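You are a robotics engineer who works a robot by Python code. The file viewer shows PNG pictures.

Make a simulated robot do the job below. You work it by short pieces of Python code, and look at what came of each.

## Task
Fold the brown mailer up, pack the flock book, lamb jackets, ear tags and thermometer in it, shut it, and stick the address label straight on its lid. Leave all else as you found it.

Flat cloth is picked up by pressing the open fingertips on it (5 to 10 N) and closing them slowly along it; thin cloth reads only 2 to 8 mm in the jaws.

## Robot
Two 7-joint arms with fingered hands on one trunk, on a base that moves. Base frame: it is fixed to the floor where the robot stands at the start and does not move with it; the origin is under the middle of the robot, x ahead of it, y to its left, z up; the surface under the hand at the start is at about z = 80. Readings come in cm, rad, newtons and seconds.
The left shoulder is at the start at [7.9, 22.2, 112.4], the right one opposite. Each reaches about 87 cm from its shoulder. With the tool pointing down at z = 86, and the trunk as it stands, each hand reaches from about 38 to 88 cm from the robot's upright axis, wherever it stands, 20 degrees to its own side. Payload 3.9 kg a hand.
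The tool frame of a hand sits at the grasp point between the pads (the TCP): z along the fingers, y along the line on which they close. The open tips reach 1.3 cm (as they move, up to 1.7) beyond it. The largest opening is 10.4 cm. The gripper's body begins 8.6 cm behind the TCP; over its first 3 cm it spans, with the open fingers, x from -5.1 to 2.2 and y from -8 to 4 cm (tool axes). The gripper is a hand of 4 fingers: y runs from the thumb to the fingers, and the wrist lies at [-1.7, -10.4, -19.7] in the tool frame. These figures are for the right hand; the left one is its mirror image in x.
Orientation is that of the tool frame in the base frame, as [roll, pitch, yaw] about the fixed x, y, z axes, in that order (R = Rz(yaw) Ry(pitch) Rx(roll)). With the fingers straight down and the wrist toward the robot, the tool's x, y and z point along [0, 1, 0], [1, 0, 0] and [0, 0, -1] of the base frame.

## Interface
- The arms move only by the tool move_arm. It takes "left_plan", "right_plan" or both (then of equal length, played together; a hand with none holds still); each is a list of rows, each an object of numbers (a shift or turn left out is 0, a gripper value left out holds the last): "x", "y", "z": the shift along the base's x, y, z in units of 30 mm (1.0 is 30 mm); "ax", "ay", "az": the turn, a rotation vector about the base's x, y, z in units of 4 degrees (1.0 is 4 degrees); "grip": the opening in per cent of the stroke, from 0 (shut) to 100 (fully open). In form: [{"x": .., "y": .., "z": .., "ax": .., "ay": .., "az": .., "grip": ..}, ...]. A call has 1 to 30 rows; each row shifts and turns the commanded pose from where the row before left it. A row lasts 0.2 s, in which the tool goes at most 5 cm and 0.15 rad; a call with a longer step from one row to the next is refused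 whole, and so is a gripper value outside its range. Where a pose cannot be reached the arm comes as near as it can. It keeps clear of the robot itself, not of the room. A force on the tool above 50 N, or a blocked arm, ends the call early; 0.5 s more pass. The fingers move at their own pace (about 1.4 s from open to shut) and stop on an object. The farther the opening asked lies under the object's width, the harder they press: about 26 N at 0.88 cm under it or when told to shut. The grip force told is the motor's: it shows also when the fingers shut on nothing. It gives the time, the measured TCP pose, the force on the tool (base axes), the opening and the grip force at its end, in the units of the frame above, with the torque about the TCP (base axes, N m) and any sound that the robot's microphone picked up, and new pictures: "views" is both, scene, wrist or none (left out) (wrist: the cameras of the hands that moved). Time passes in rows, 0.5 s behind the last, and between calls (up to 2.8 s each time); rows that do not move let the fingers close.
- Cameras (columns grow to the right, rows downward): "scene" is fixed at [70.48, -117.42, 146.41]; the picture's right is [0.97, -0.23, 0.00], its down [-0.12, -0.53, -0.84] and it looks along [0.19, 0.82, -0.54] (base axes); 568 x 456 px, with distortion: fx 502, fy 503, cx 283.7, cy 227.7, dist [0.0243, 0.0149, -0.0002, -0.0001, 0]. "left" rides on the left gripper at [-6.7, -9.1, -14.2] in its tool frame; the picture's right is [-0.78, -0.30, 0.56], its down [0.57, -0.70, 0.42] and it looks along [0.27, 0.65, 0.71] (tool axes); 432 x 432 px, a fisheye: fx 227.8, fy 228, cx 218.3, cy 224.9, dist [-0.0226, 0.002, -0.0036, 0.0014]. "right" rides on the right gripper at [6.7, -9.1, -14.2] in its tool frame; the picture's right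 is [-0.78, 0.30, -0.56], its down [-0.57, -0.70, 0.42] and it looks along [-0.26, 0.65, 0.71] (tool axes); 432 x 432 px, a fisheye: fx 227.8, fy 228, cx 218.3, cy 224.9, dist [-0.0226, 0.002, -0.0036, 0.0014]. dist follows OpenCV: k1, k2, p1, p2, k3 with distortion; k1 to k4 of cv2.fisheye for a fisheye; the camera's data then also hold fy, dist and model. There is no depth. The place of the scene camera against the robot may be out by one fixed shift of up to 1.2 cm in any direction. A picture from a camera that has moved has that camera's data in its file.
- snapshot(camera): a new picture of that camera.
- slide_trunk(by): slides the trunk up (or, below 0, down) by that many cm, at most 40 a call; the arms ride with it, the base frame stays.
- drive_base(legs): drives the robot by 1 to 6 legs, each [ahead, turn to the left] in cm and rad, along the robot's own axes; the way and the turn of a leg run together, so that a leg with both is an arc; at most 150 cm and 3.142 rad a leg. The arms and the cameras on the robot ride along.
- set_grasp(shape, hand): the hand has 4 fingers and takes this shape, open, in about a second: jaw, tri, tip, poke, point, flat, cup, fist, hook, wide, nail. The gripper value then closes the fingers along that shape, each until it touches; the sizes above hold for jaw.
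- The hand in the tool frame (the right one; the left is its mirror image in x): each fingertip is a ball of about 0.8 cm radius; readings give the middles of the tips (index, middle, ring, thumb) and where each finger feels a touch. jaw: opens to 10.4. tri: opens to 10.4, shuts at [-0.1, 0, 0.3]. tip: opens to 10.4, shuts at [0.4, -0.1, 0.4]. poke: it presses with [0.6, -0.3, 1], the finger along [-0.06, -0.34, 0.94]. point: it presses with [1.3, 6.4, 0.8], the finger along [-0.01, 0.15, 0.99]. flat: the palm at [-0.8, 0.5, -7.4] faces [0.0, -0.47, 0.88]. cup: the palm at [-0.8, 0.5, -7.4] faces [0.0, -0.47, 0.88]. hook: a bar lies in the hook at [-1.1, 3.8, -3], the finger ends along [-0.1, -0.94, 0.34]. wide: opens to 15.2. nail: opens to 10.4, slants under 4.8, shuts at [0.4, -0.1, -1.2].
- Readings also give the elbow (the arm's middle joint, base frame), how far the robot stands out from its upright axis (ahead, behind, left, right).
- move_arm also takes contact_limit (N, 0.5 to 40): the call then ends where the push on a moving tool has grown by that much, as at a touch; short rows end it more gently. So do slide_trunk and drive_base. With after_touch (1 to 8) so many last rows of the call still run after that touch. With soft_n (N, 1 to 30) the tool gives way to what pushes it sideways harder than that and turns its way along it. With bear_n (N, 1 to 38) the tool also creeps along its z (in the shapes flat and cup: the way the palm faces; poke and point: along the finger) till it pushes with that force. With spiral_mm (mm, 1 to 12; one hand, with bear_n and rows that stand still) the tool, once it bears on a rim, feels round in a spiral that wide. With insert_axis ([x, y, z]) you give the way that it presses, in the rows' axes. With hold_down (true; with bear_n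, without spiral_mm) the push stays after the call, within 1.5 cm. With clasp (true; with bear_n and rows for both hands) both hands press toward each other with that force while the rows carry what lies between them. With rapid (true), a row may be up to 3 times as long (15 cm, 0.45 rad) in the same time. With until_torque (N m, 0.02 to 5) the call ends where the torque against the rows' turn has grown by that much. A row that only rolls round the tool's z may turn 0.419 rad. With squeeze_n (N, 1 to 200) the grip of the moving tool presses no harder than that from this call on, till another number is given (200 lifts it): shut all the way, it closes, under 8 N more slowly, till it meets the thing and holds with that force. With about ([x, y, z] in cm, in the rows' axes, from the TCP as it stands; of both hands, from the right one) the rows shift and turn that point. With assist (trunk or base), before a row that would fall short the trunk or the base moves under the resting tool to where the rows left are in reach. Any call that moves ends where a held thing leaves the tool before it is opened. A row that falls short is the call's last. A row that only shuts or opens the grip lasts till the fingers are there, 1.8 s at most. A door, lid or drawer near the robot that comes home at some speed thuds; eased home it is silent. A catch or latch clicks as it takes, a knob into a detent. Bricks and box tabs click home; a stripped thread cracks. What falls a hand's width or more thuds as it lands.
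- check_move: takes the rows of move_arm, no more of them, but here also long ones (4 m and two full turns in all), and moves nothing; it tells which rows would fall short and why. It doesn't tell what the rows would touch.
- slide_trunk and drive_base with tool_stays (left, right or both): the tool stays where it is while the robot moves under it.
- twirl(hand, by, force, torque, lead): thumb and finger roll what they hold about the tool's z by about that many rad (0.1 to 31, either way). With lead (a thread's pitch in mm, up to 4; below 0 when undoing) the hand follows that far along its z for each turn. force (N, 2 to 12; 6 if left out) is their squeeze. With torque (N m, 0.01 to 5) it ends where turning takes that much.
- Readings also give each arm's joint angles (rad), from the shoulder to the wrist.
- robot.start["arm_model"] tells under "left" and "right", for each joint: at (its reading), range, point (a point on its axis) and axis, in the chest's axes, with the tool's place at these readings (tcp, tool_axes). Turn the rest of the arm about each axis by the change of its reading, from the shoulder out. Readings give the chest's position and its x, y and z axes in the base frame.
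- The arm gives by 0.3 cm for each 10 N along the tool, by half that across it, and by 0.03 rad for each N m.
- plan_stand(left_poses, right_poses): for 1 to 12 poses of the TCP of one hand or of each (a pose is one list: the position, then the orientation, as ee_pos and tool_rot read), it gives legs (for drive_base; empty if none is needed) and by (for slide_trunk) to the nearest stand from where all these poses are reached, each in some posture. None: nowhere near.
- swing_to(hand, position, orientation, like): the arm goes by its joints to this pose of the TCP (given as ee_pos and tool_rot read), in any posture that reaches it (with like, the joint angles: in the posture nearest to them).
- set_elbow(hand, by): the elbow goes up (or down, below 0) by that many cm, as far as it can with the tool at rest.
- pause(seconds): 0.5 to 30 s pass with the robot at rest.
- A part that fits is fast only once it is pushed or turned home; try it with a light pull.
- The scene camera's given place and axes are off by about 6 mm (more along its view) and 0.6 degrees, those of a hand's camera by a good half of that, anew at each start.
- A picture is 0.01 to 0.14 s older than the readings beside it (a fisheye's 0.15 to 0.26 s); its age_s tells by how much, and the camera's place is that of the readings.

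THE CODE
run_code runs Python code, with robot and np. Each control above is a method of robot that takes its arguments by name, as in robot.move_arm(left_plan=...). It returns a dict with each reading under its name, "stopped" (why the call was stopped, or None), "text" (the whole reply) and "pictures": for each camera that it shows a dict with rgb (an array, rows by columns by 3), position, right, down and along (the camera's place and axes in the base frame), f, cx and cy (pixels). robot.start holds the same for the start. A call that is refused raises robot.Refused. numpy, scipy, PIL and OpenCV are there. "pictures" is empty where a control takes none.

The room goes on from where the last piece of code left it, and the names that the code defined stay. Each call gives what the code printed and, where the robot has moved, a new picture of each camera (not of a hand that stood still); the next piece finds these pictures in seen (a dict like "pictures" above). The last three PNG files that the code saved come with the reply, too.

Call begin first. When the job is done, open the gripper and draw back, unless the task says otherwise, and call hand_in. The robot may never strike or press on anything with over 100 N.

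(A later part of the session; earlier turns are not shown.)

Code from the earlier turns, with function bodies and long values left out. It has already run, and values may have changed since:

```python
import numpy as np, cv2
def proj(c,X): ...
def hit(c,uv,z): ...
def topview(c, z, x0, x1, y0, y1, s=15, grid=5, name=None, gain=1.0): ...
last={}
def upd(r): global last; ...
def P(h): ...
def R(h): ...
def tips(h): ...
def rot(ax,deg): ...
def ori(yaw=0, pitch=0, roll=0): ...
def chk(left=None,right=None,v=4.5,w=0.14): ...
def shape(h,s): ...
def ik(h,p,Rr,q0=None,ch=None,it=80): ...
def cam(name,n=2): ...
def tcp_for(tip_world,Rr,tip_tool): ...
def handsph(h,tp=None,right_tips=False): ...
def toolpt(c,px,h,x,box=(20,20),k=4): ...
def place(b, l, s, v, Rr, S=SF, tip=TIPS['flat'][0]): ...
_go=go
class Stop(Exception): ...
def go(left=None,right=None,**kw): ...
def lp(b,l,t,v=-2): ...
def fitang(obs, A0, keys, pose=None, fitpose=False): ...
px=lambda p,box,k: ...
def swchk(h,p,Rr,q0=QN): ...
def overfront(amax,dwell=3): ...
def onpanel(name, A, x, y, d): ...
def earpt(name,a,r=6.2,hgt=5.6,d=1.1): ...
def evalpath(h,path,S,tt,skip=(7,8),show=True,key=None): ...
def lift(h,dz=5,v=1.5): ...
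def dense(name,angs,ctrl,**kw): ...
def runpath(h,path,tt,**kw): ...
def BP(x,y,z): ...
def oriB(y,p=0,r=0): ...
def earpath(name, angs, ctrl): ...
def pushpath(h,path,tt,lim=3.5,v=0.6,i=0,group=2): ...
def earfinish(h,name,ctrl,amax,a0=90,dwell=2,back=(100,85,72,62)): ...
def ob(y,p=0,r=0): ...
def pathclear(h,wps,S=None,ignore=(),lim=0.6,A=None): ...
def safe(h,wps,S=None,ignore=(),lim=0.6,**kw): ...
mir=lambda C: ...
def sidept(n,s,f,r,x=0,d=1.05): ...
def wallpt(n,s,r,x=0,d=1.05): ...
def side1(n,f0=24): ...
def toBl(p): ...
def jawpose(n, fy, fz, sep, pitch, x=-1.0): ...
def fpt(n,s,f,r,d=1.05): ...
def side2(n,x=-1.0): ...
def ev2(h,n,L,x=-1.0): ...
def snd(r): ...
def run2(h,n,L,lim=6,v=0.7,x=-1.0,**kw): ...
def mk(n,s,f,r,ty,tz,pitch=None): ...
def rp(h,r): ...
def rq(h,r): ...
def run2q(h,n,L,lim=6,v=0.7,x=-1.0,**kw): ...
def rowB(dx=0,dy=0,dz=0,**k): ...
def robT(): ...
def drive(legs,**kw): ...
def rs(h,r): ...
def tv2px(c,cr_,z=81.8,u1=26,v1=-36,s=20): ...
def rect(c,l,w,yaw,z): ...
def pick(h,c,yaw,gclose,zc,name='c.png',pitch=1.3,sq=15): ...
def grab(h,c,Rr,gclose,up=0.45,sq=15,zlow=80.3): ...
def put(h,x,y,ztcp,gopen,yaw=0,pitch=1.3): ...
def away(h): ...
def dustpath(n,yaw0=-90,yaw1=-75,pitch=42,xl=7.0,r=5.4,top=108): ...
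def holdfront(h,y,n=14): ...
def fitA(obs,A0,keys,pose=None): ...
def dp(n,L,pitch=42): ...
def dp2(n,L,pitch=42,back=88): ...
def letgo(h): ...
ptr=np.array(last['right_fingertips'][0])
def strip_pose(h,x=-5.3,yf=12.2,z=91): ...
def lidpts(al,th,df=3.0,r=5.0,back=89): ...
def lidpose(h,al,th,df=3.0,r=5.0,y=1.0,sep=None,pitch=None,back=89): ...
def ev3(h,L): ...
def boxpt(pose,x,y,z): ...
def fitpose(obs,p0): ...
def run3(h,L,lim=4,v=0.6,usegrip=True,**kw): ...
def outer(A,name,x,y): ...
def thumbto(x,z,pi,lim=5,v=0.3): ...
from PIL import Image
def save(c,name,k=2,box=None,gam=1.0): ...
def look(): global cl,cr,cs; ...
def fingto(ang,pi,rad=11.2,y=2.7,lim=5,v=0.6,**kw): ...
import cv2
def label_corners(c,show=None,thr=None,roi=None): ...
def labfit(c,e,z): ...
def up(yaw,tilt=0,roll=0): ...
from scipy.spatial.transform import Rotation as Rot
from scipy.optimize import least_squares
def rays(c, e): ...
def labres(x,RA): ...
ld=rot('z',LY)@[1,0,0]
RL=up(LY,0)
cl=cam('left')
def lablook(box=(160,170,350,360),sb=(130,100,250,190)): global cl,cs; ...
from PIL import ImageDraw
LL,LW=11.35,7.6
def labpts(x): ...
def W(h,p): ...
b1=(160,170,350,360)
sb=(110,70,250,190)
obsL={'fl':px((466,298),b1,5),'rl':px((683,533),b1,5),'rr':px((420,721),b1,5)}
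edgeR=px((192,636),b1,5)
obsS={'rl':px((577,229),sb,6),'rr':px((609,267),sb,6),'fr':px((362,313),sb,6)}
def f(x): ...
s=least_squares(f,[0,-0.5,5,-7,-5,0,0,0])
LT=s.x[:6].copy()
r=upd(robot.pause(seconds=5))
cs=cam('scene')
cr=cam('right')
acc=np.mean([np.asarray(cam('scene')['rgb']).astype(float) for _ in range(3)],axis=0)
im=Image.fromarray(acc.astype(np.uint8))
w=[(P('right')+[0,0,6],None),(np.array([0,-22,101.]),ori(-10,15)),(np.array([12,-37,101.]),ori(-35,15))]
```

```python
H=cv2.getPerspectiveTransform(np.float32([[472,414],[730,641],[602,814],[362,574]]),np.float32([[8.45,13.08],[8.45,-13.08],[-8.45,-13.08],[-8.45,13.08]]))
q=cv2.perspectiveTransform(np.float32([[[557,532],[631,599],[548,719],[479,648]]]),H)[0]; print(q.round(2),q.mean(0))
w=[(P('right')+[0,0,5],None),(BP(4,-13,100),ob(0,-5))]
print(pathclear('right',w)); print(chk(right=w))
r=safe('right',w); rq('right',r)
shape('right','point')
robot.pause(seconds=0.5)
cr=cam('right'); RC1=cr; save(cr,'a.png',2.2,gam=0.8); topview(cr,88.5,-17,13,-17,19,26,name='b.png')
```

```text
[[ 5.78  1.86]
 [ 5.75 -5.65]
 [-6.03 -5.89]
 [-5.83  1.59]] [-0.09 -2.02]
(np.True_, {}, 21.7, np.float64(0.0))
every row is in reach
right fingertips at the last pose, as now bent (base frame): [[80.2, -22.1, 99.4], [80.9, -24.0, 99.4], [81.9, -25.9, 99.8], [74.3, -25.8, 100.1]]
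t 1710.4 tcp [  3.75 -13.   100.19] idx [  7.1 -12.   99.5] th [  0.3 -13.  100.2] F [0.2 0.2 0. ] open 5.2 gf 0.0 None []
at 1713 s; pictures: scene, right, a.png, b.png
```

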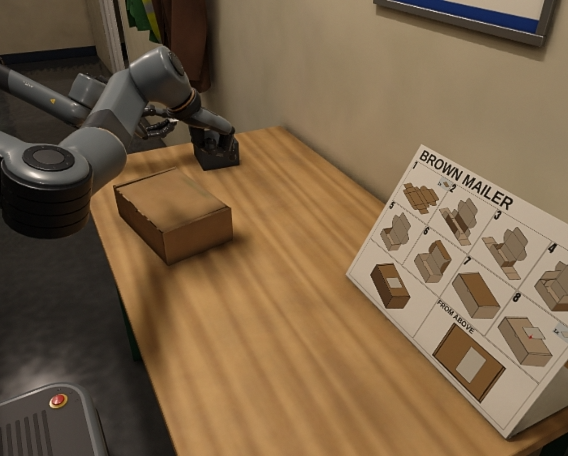

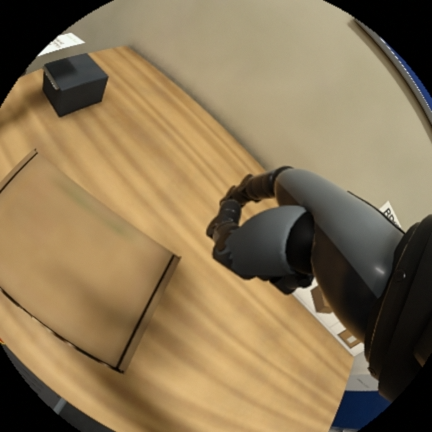

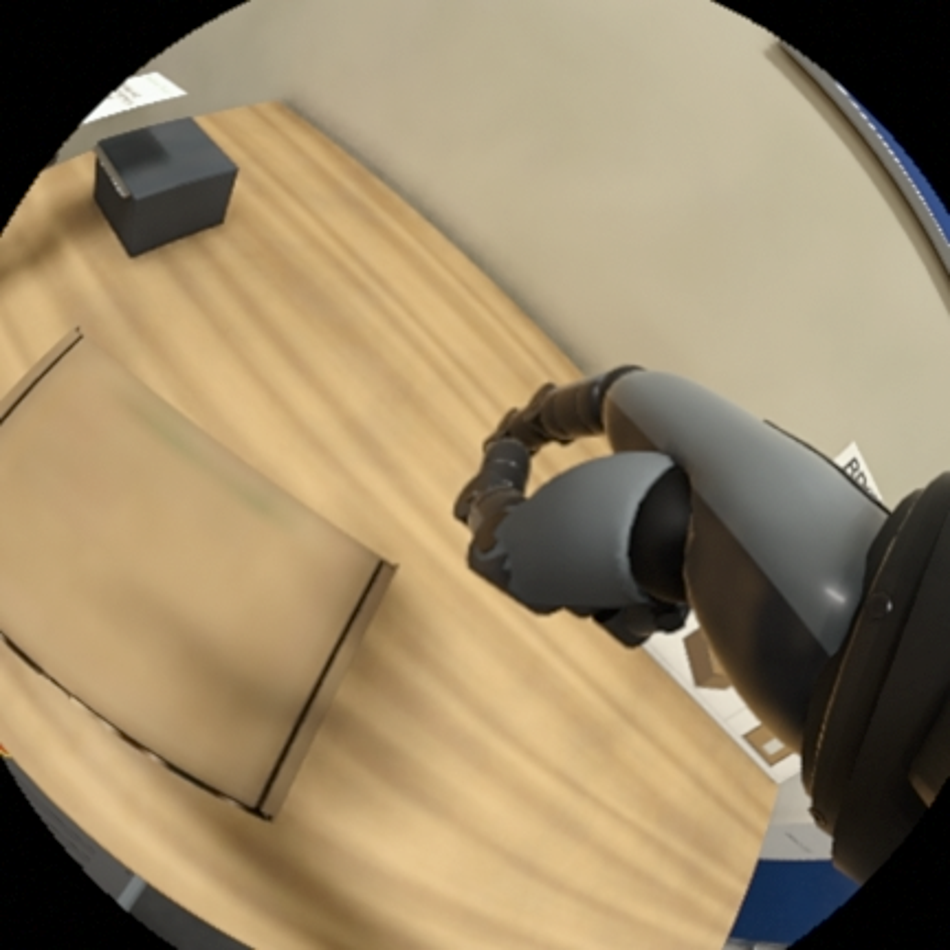

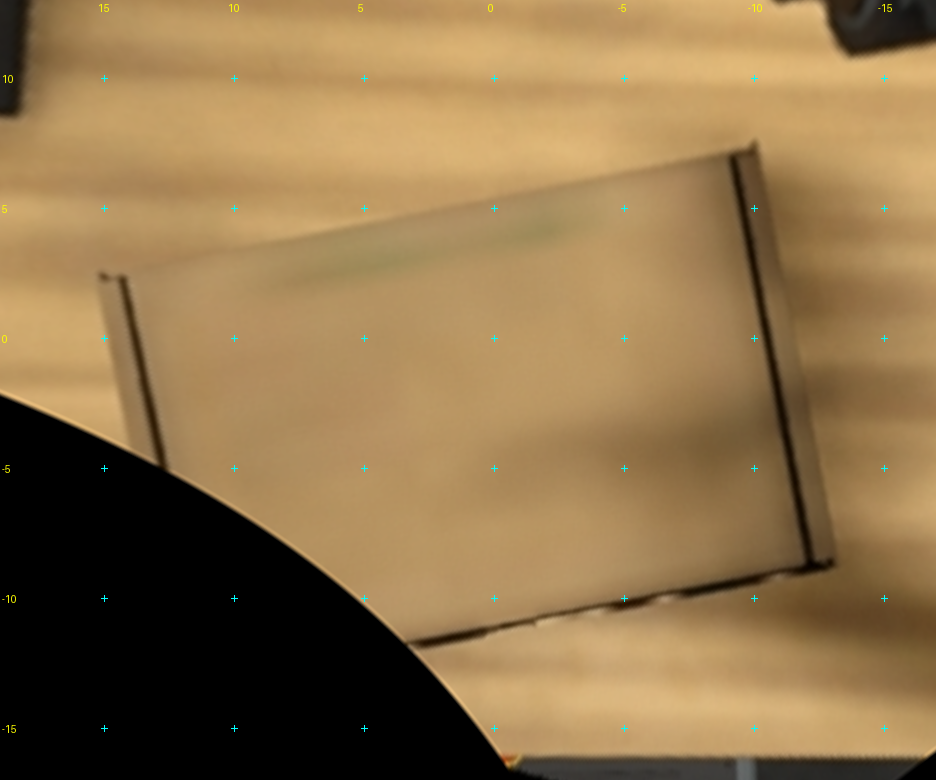

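```python
POSE=(-2.85,1.07,10.9)
def labtool(xf,y,zf,tau,yaw=0,roll=0,lt=None):
    lt=LT if lt is None else lt
    Rl,c=labpts(lt); Rw=rot('z',POSE[2]+yaw)@Rot.from_euler('y',tau,degrees=True).as_matrix()@Rot.from_euler('x',roll,degrees=True).as_matrix()
    Rr=Rw@Rl.T; far=(c['rl']+c['rr'])/2
    return BP(xf,y,zf)-Rr@far,Rr
pl,Rl_=labtool(5.7,-2.0,88.6,23); print(toBl(pl),Rl_.round(2))
S=handsph('left'); Wd=np.array([np.r_[toBl(pl+Rl_@s_[:3]),s_[3]] for s_ in S]); low=Wd[:,2]-Wd[:,3]; o=np.argsort(low)[:6]; print(np.c_[Wd[o],low[o]].round(1))
ph,Rh=labtool(5.7,-2.0,93,23)
wl=[(np.array([-2,18,100.]),up(0,15)),(ph,Rh)]
print(pathclear('left',wl)); print(chk(left=wl+[(pl,Rl_)]))
print([np.round(v,2) for v in ik('left',pl,Rl_)])
print(ptr)
Rs=ob(70,6); wr=[(tcp_for(BP(6,-12,97),Rs,ptr),Rs)]
print(pathclear('right',wr)); print(chk(right=wr+[(tcp_for(BP(4.5,-2,89),Rs,ptr),Rs)]))
print([np.round(v,2) for v in ik('right',tcp_for(BP(4.5,-2,89),Rs,ptr),Rs)])
```

```text
[-4.12 -2.34 92.01] [[ 0.17 -0.45  0.88]
 [-0.98  0.03  0.2 ]
 [-0.12 -0.89 -0.44]]
[[-8.9 -5.3 90.7  0.9 89.8]
 [-8.9 -5.3 90.7  0.9 89.8]
 [-8.7 -3.2 90.7  0.9 89.8]
 [-8.7 -3.2 90.7  0.9 89.8]
 [-7.7 -5.3 90.9  0.9 90. ]
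 [-7.6 -3.2 90.9  0.9 90. ]]
(np.True_, {}, 6.0, np.float64(0.0))
every row is in reach
left fingertips at the last pose, as now bent (base frame): [[65.6, -17.2, 91.4], [66.2, -18.9, 91.4], [66.9, -20.7, 91.5], [66.2, -17.8, 92.7]]
[array([ 1.48,  0.42, -1.78,  1.98,  0.94, -1.46, -1.01]), np.float64(0.0), np.float64(0.0)]
[1.29 6.47 0.02]
(np.True_, {}, 32.0, np.float64(0.0))
every row is in reach
right fingertips at the last pose, as now bent (base frame): [[73.4, -14.1, 88.8], [76.4, -21.4, 93.7], [78.3, -21.6, 94.2], [73.0, -17.7, 91.1]]
[array([ 0.71,  0.86, -0.86,  1.71,  1.55, -0.94, -0.71]), np.float64(0.0), np.float64(0.0)]
at 1713 s; pictures: scene
```

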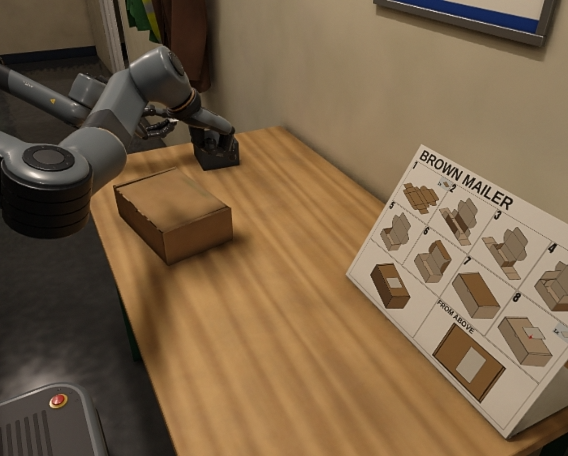

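```python
Rs=ob(75,6); wr=[(tcp_for(BP(7,-12,97),Rs,ptr),Rs)]
r=safe('right',wr); rq('right',r)
pl,Rl_=labtool(5.7,-2.0,88.6,22); ph,Rh=labtool(5.7,-2.0,93,22)
wl=[(np.array([-2,18,100.]),up(0,15)),(ph,Rh)]
bk=BP(-1,0,0)-BP(0,0,0)
print(pathclear('left',wl)); print(chk(left=wl+[(pl,Rl_),(pl+bk*7,Rl_)]))
```

```text
t 1715.3 tcp [  6.58 -18.52  96.11] idx [  7.  -12.3  96.8] th [  5.4 -15.4  99. ] F [-0.3 -0.3 -0.5] open 0.03 gf 0.0 None []
(np.True_, {}, 11.7, np.float64(0.0))
every row is in reach
left fingertips at the last pose, as now bent (base frame): [[59.2, -20.1, 91.3], [59.8, -21.7, 91.2], [60.5, -23.5, 91.4], [60.0, -20.6, 92.5]]
at 1715 s; pictures: scene, right
```

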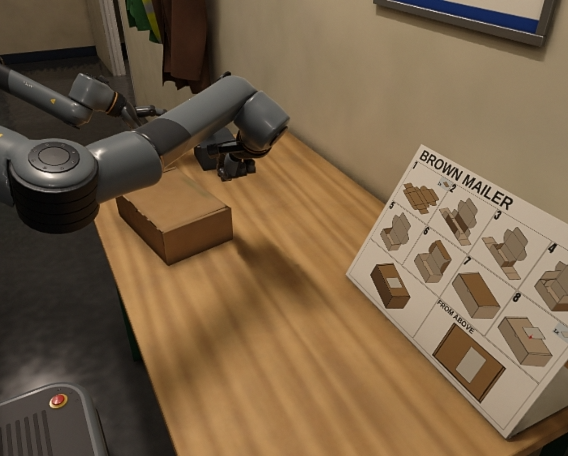

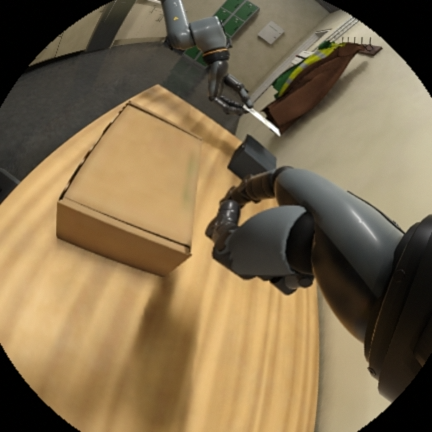

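```python
r=safe('left',wl,v=1.8,w=0.06); rq('left',r); print(last['left_joint angles'],last['left_fingertips'])
robot.pause(seconds=0.5)
def drawlab(c,box,k,name,gam=0.8,lt=None,target=True):
    im=save(c,name,k,box=box,gam=gam); d=ImageDraw.Draw(im)
    def poly(Pts,col):
        pts=[]
        for a,b in zip(Pts,Pts[1:]+Pts[:1]):
            for t in np.linspace(0,1,12): pts.append(tuple((np.ravel(proj(c,a*(1-t)+b*t))+.5-box[:2])*k))
        d.line(pts,fill=col,width=1)
    cc=labpts(LT if lt is None else lt)[1]
    if lt is not False: poly([W('left',cc[q]) for q in('fl','rl','rr','fr')],'red')
    poly([BP(a*8.45,b*13.08,88.6) for a,b in((1,1),(1,-1),(-1,-1),(-1,1))],'cyan')
    if target: poly([BP(a*LL/2,-2+b*LW/2,88.4) for a,b in((1,1),(1,-1),(-1,-1),(-1,1))],'lime')
    im.save(name)
def lk():
    global cl,cr,cs
    cl=cam('left'); cr=cam('right'); cs=cam('scene')
    drawlab(cl,(110,130,400,400),3.4,'a.png'); drawlab(cr,(40,70,270,300),4.2,'b.png'); drawlab(cs,(90,130,260,280),5,'c.png')
lk()
```

```text
t 1720.2 tcp [-4.1  -2.3  96.29] idx [-4.  -1.5 95.7] th [-3.5 -2.3 96.9] F [ 0.3 -0.5  0.1] open 0.01 gf 6.6 [[-0.79, 0.0, 0.46], [1.06, -0.19, 0.32], [2.89, -0.46, 0.13], [-0.05, -0.07, 0.32]] []
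[0.838, 0.298, -1.265, 1.967, 0.412, -1.953, -1.499] [[-0.72, 0.59, 0.33], [1.12, 0.43, 0.26], [3.0, 0.18, 0.09], [-0.08, -0.82, 0.3]]
at 1721 s; pictures: scene, left, a.png, b.png, c.png
```

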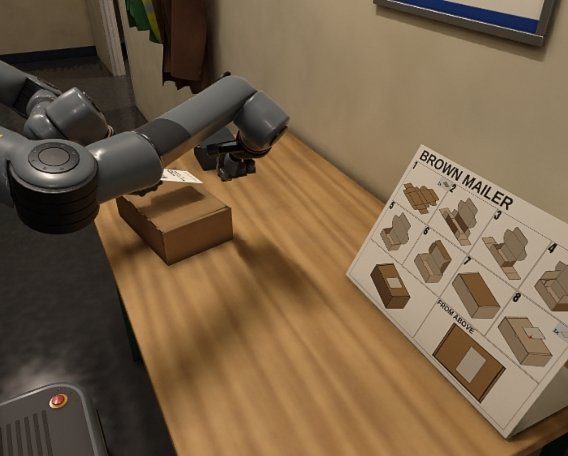

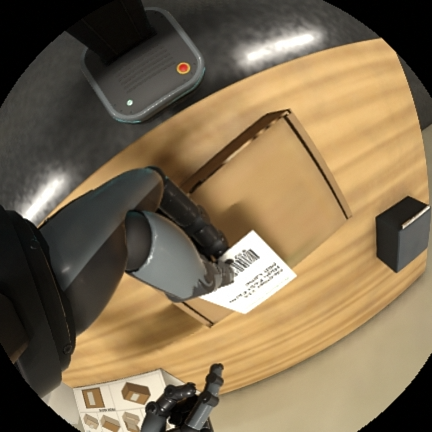

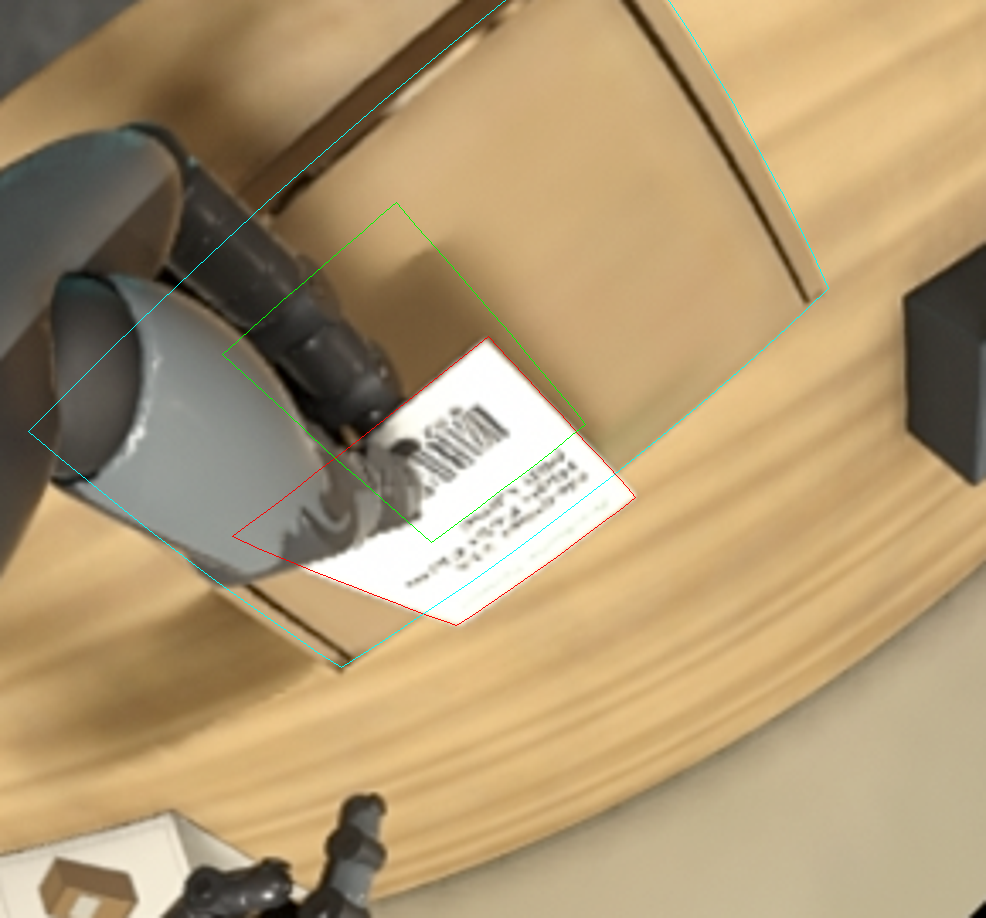

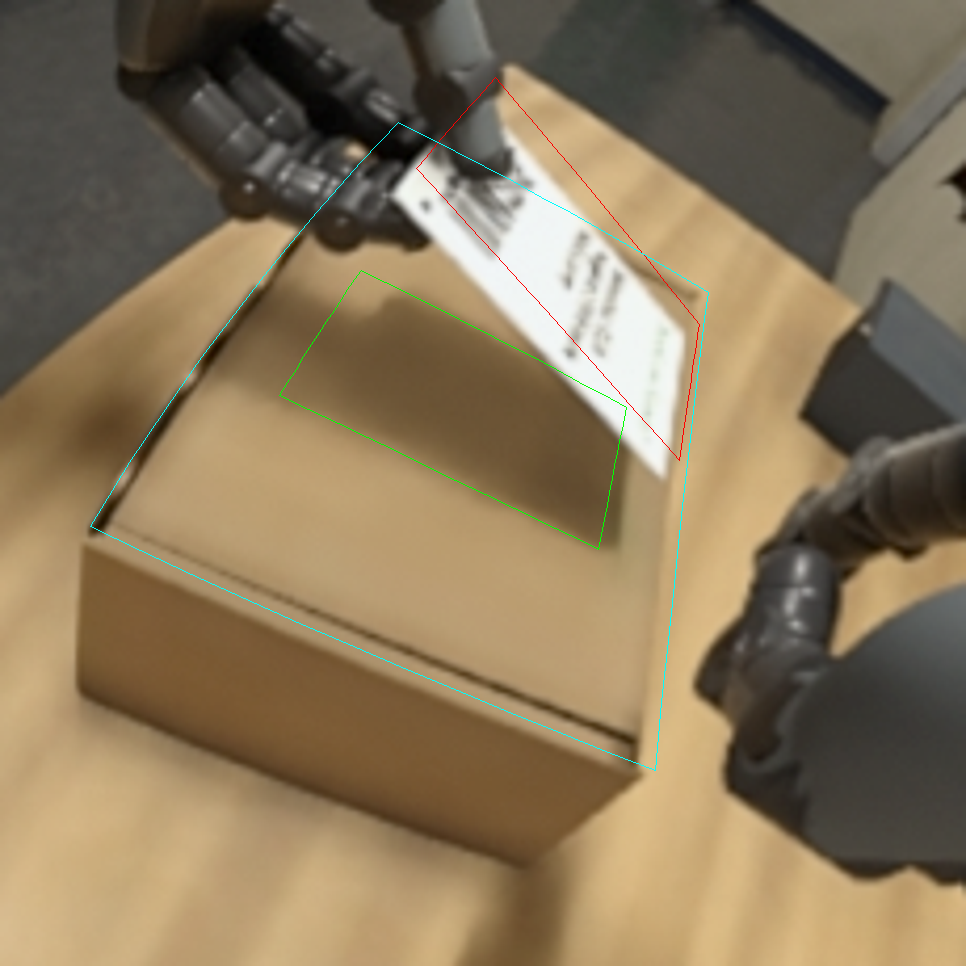

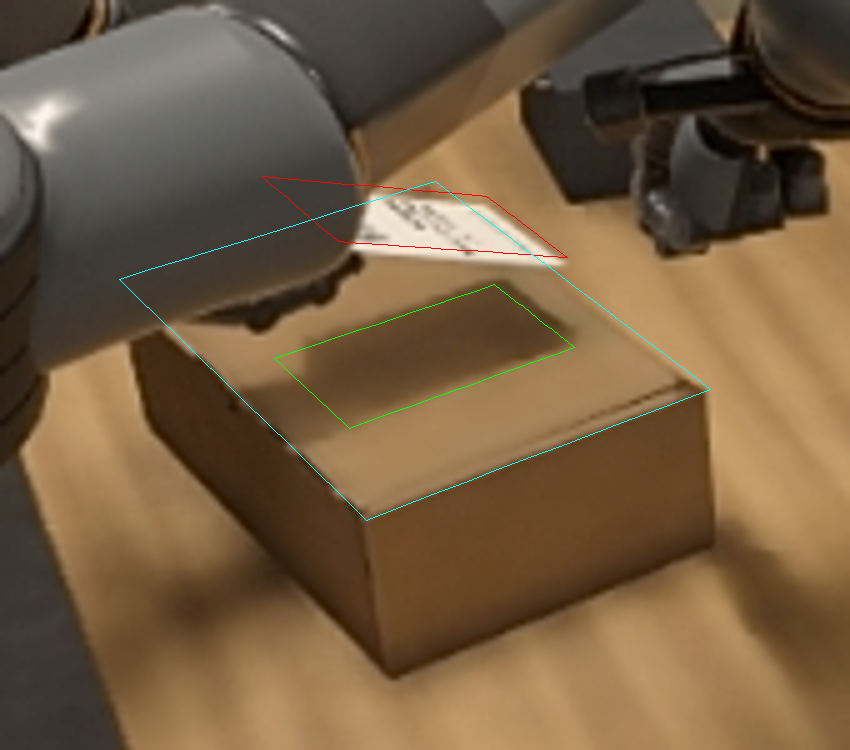

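```python
LREF=cl
def lab_img_corners(c,roi=(185,215,320,335),thr=205):
    e=label_corners(c,roi=roi,thr=thr)
    # rear-left: max x; rear-right: max y ; front-left: min y
    return np.array([e[np.argmax(e[:,0])],e[np.argmax(e[:,1])],e[np.argmin(e[:,1])]]).round(1)
print(lab_img_corners(cl))
p,Rr=labtool(5.7,-2.0,90.2,22)
r=_go(left=[(p,Rr)],v=0.8,contact_limit=2.5,quiet=True); rq('left',r); print(last['left_joint angles'])
robot.pause(seconds=0.5); lk(); print(lab_img_corners(cl))
```

```text
[[295.6 275.4]
 [242.9 312.6]
 [252.4 230.6]]
t 1722.2 tcp [-4.04 -2.43 93.36] idx [-4.  -1.6 92.8] th [-3.4 -2.5 93.9] F [-0.8  0.5 -0.3] open 0.01 gf 6.9 [[-0.88, 0.07, 0.38], [1.01, -0.19, 0.25], [2.89, -0.33, -0.01], [0.11, -0.07, 0.31]] []
[0.813, 0.3, -1.307, 1.92, 0.384, -1.885, -1.48]
[[294.1 275.9]
 [242.9 313.1]
 [252.1 231.1]]
at 1723 s; pictures: scene, left, a.png, b.png, c.png
```

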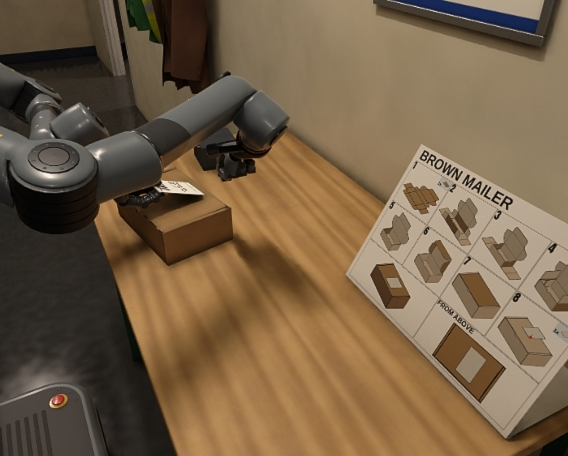

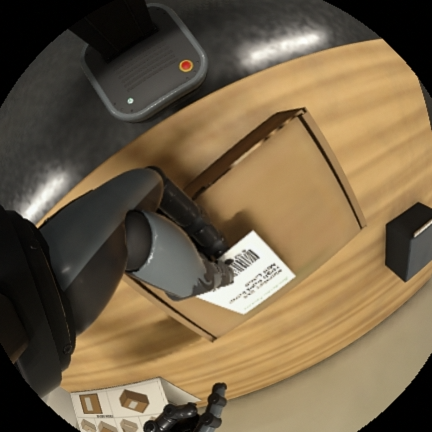

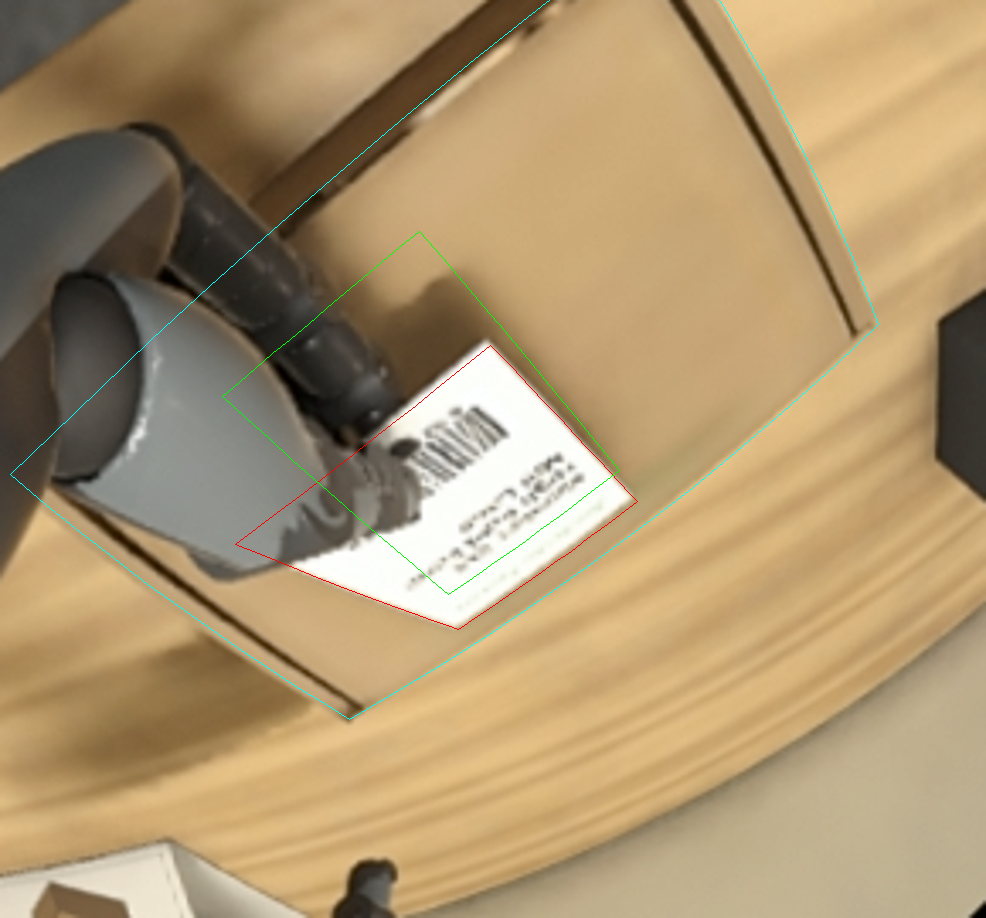

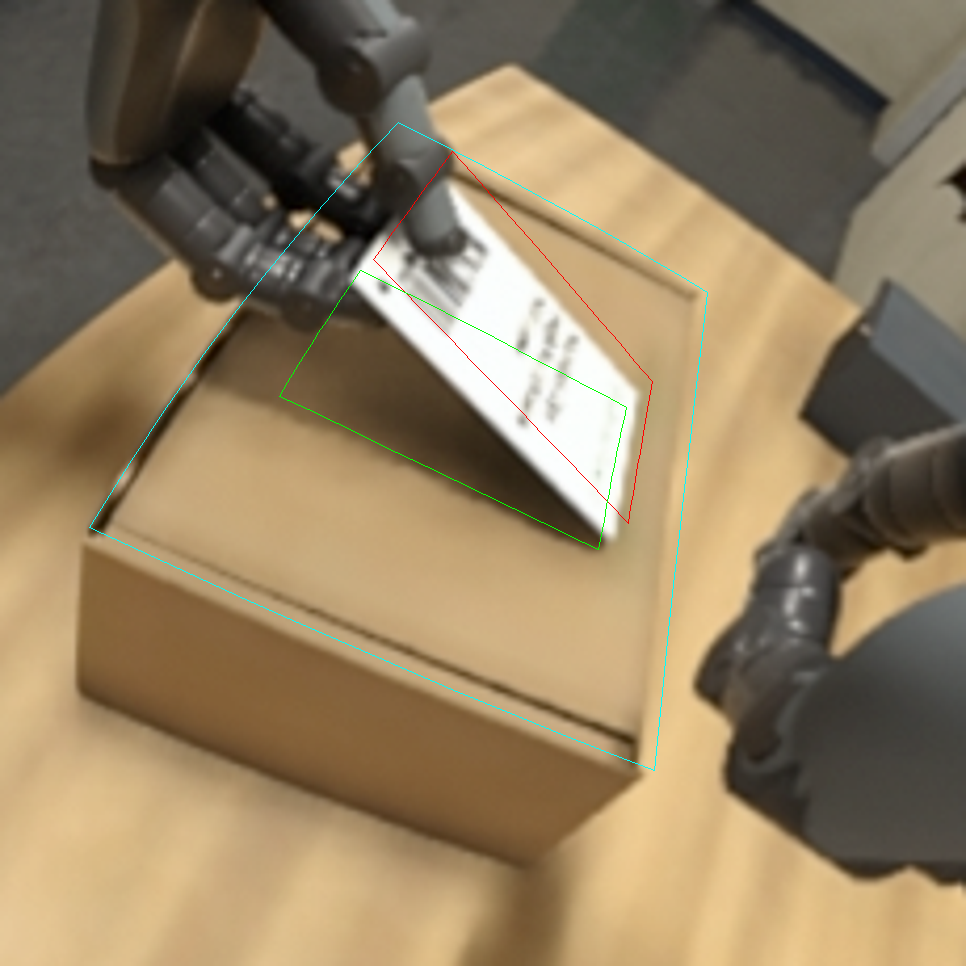

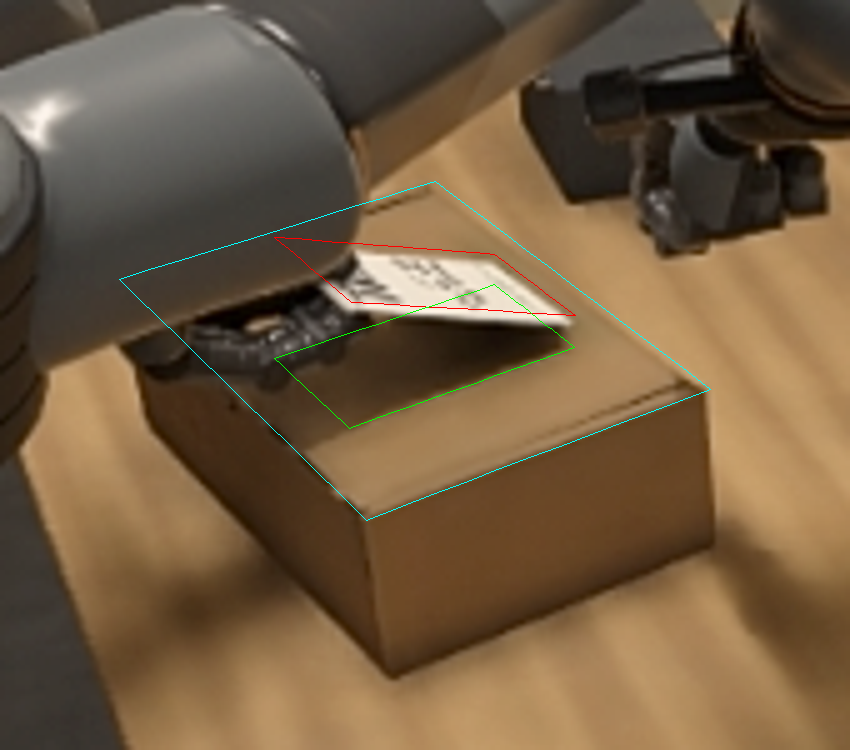

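```python
def farz(): 
    c=labpts(LT)[1]; return toBl(W('left',c['rl'])).round(2),toBl(W('left',c['rr'])).round(2)
print(farz())
for zf in (89.4,89.0):
    p,Rr=labtool(5.7,-1.9,zf,22)
    r=_go(left=[(p,Rr)],v=0.5,contact_limit=2.5,quiet=True); rq('left',r); print(farz())
    robot.pause(seconds=0.5); print(lab_img_corners(cam('left')))
lk()
```

```text
(array([ 5.81,  1.72, 90.05]), array([ 5.83, -5.88, 90.08]))
t 1723.5 tcp [-4.27 -2.27 92.79] idx [-4.2 -1.5 92.2] th [-3.7 -2.3 93.4] F [0.7 0.4 0. ] open 0.01 gf 7.0 [[-0.8, -0.03, 0.34], [1.0, -0.14, 0.25], [2.87, -0.43, 0.0], [0.09, -0.16, 0.29]] []
(array([ 5.6 ,  1.92, 89.57]), array([ 5.63, -5.68, 89.55]))
[[294.1 276.1]
 [242.4 313.1]
 [251.9 231.1]]
t 1724.7 tcp [-4.18 -2.16 92.3 ] idx [-4.1 -1.4 91.7] th [-3.6 -2.2 92.9] F [0.  0.8 0.3] open 0.01 gf 7.1 [[-0.78, 0.0, 0.44], [0.99, -0.17, 0.36], [2.88, -0.4, -0.05], [0.03, -0.08, 0.25]] []
(array([ 5.69,  2.01, 89.08]), array([ 5.71, -5.59, 89.06]))
[[295.1 277.1]
 [243.6 314.6]
 [252.1 230.9]]
at 1725 s; pictures: scene, left, a.png, b.png, c.png
```

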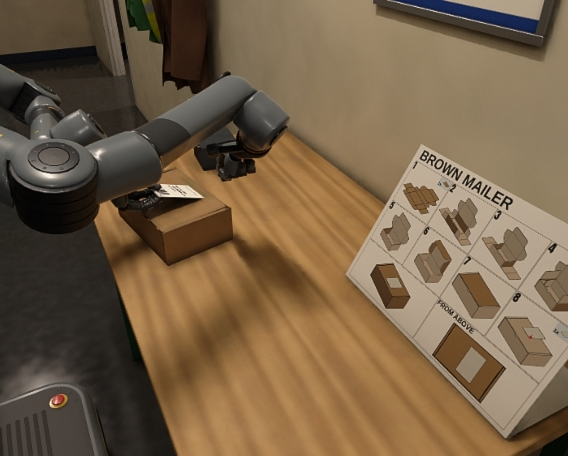

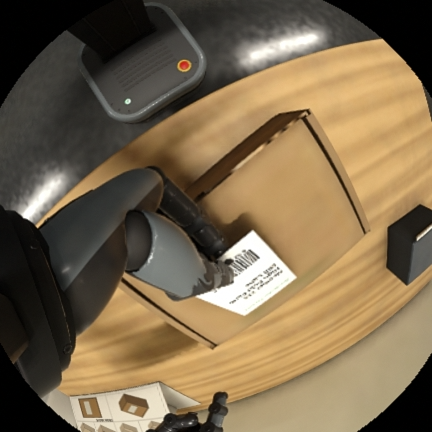

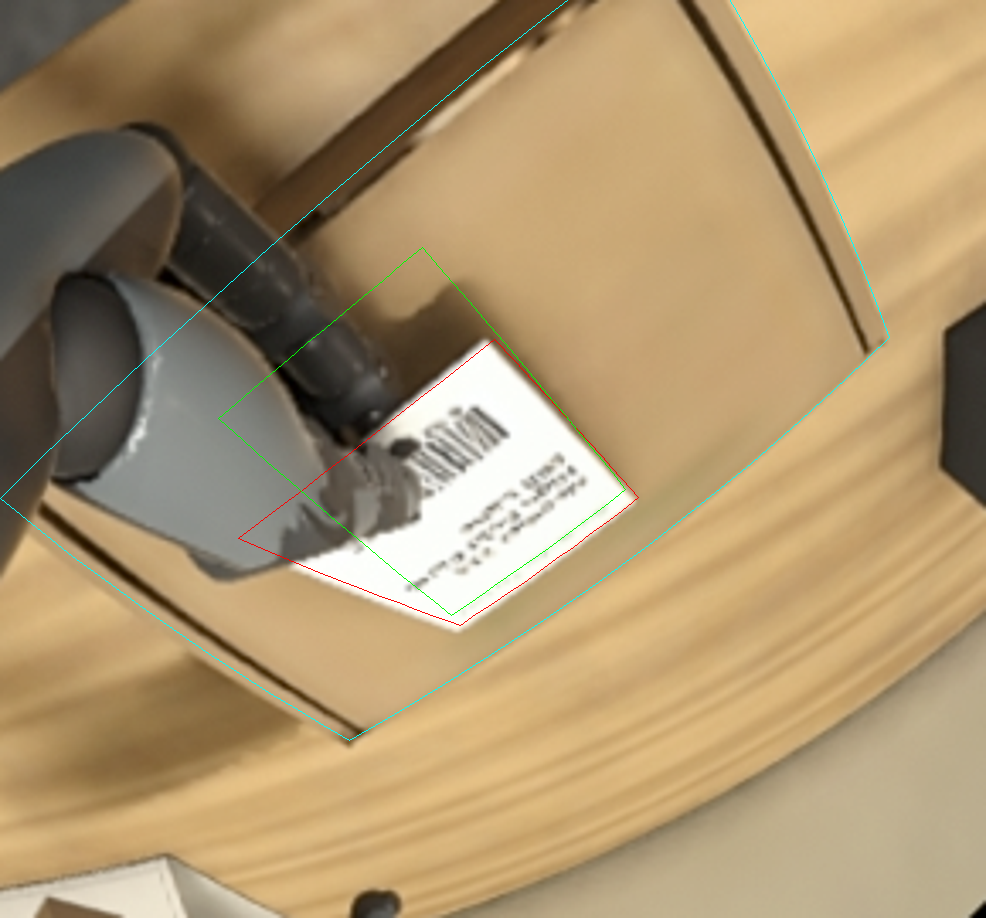

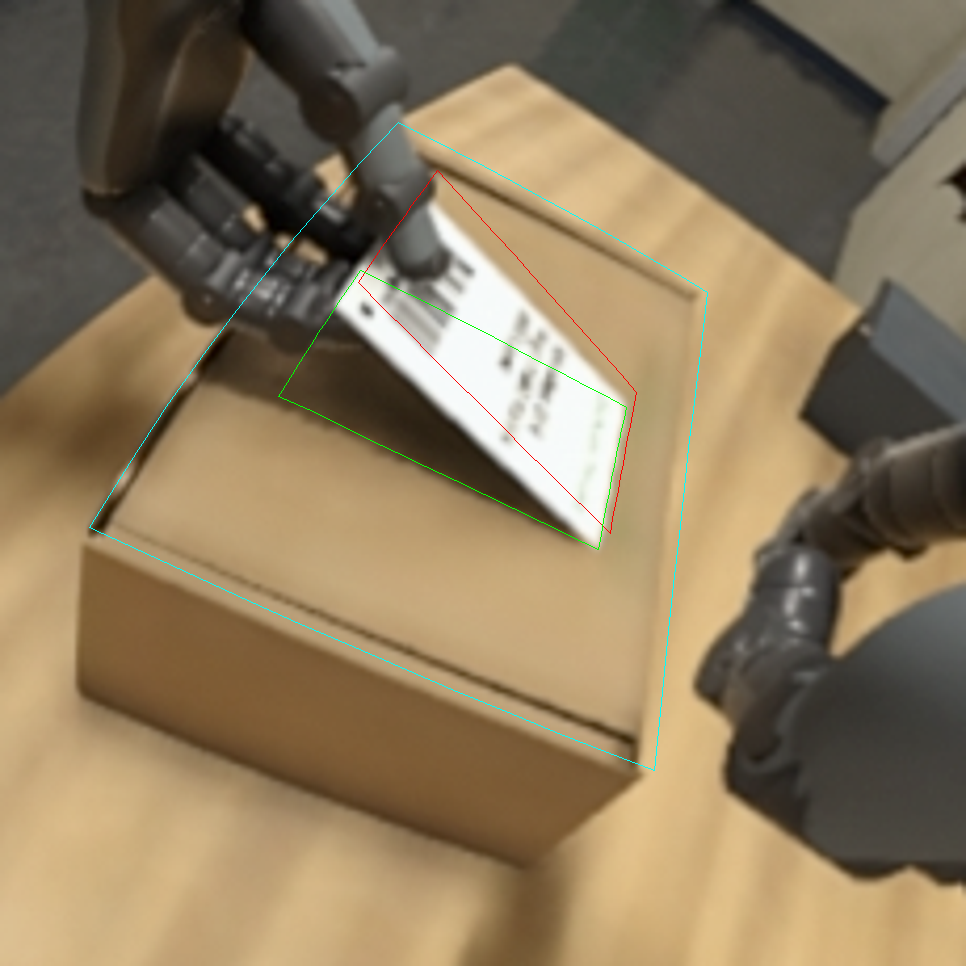

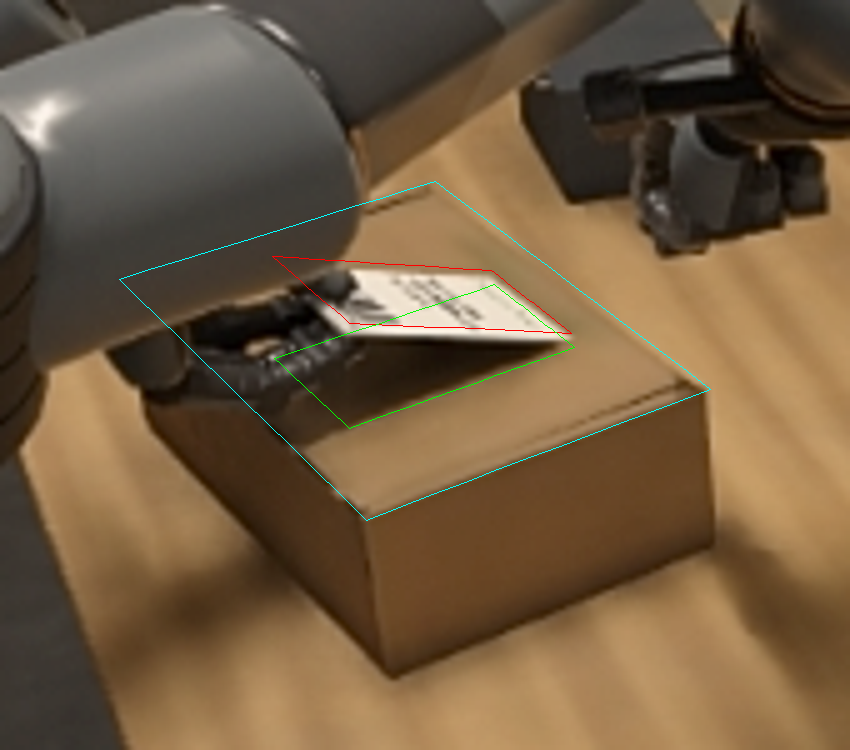

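```python
def ang(c,a,b,z=88.6):
    A=toBl(np.ravel(hit(c,a,z))); B=toBl(np.ravel(hit(c,b,z))); d=A-B; return A.round(2),B.round(2),round(float(np.degrees(np.arctan2(-d[0],d[1]))),1)
bl=(110,130,400,400); br=(40,70,270,300)
print('L label',ang(cl,px((636,502),bl,3.4),px((457,632),bl,3.4))); print('L box',ang(cl,px((888,339),bl,3.4),px((350,744),bl,3.4)))
print('R label',ang(cr,px((625,410),br,4.2),px((599,547),br,4.2))); print('R box',ang(cr,px((700,290),br,4.2),px((645,772),br,4.2)))
wr=[(tcp_for(BP(5.5,-4,95),Rs,ptr),Rs),(tcp_for(BP(4.9,-1.7,91.6),Rs,ptr),Rs)]
print(pathclear('right',wr))
r=safe('right',wr,v=1.5,contact_limit=3); rq('right',r)
robot.pause(seconds=0.5); lk()
```

```text
L label (array([ 6.29,  1.82, 88.6 ]), array([ 6.39, -6.08, 88.6 ]), 0.7)
L box (array([ 8.51, 13.02, 88.6 ]), array([  8.73, -13.26,  88.6 ]), 0.5)
R label (array([ 5.59,  1.33, 88.6 ]), array([ 5.62, -5.89, 88.6 ]), 0.3)
R box (array([ 8.04, 12.9 , 88.6 ]), array([  8.16, -13.24,  88.6 ]), 0.3)
(np.True_, {}, 5.3, np.float64(0.0))
t 1730.6 tcp [ 4.6  -8.03 91.01] idx [ 5.  -1.8 91.6] th [ 3.4 -4.9 93.9] F [-0.4  0.2  1.3] open 0.03 gf 0.0 None []
at 1731 s; pictures: scene, right, a.png, b.png, c.png
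```

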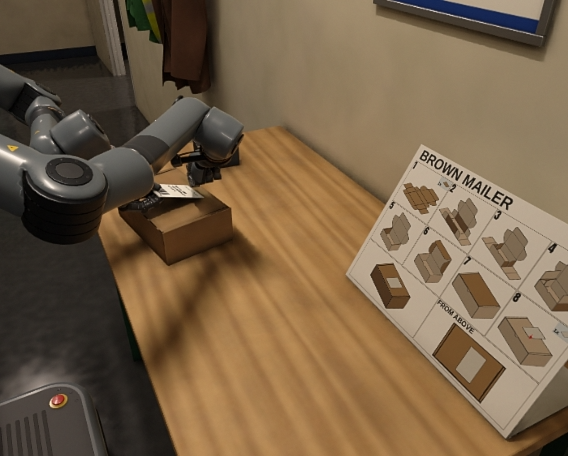

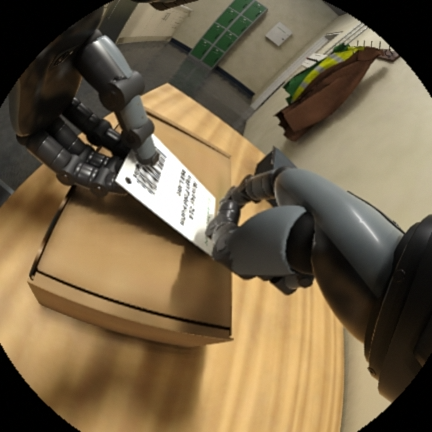

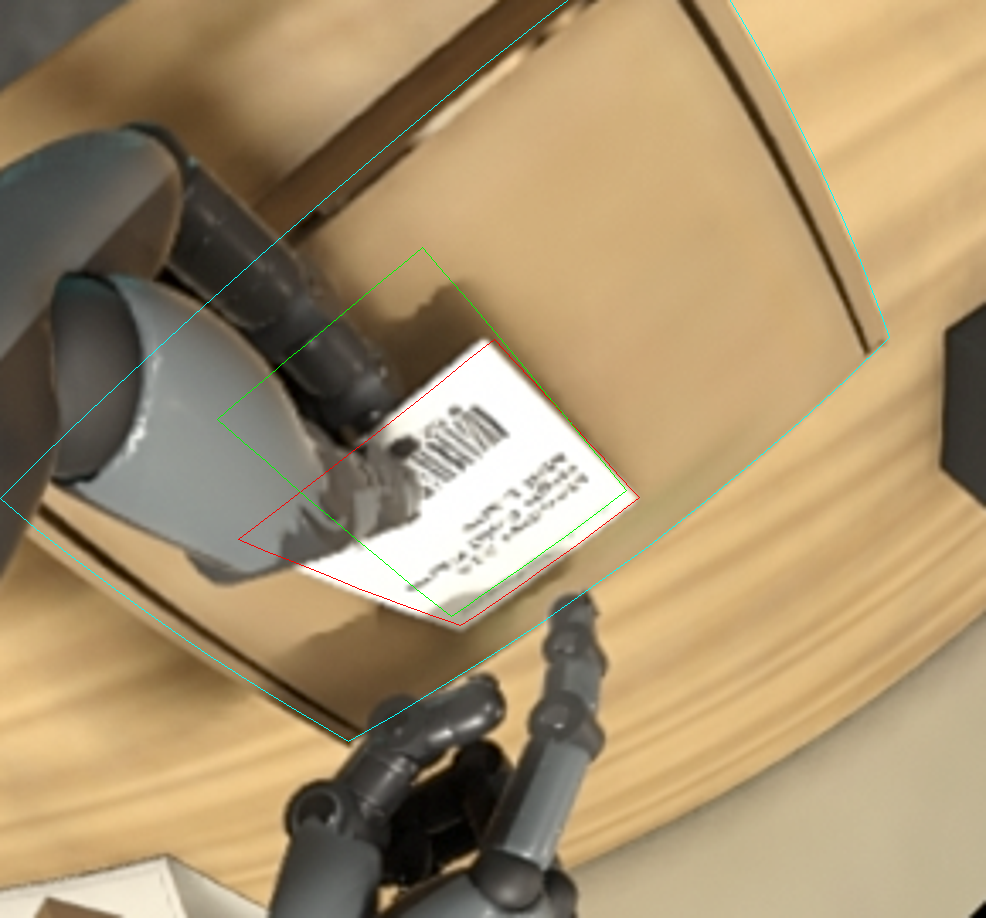

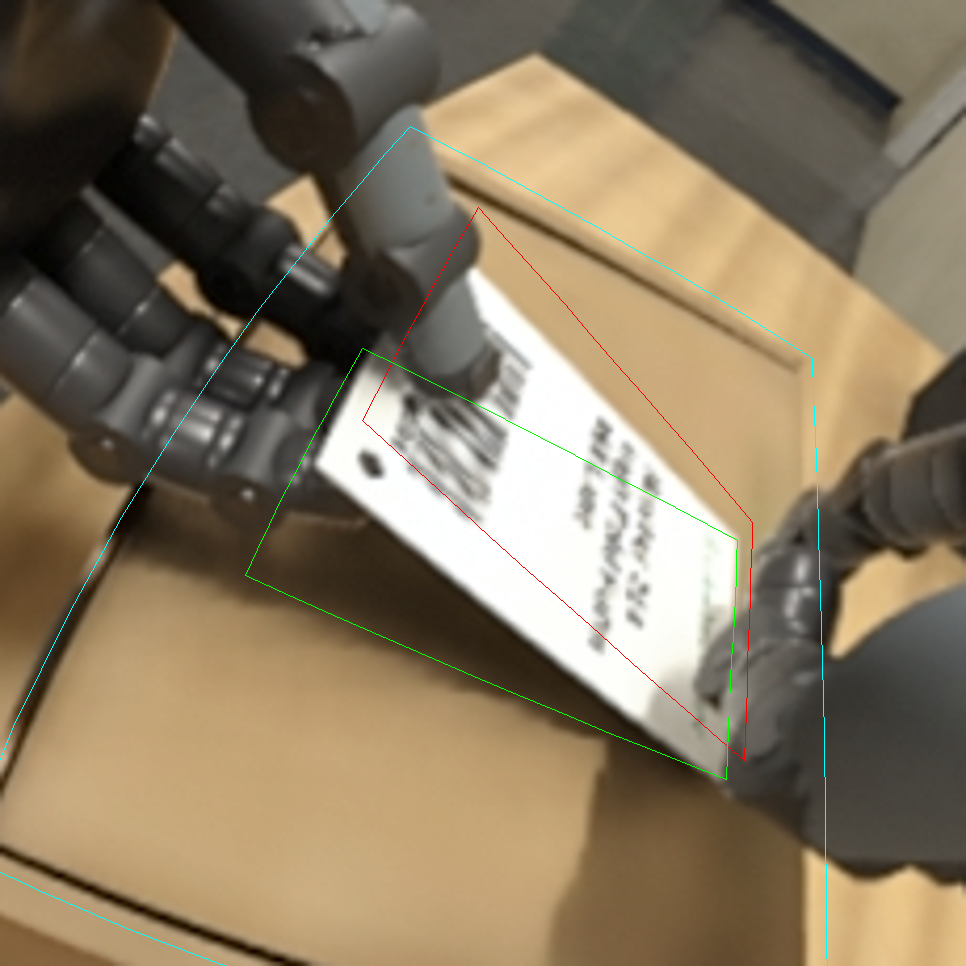

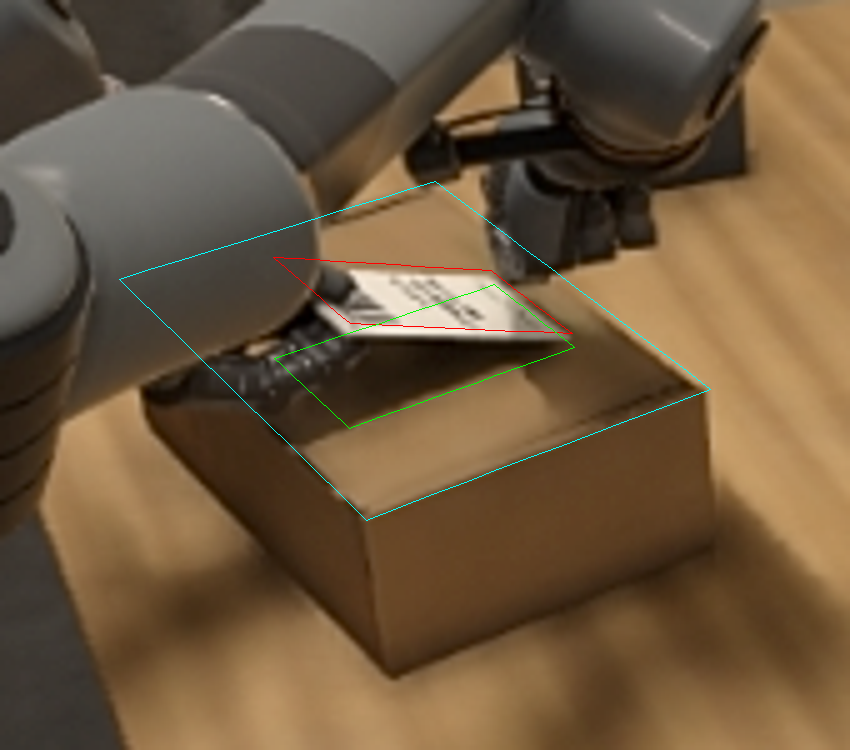

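```python
r=_go(right=[(tcp_for(BP(4.5,-2.0,91.0),Rs,ptr),Rs)],v=0.5,contact_limit=2,quiet=True); rq('right',r)
r=_go(right=[(tcp_for(BP(4.5,-2.0,89.6),Rs,ptr),Rs)],v=0.2,contact_limit=1.5,quiet=True); rq('right',r)
robot.pause(seconds=0.5); lk()
```

```text
t 1731.9 tcp [ 3.94 -8.47 90.39] idx [ 4.4 -2.2 91. ] th [ 2.8 -5.3 93.3] F [0.6 0.9 0. ] open 0.03 gf 0.1 None []
t 1734.5 tcp [ 4.11 -8.61 88.98] idx [ 4.5 -2.4 89.6] th [ 3.  -5.5 91.9] F [ 0.5 -0.9  1.3] open 0.03 gf 0.1 [[1.44, 6.13, 0.69], None, None, None] ["stopped in row 8 (right hand): the force on the tool changed by as much as was asked; the commanded pose now lies on the row's line, as far along as the tool got"]
at 1735 s; pictures: scene, right, a.png, b.png, c.png
```

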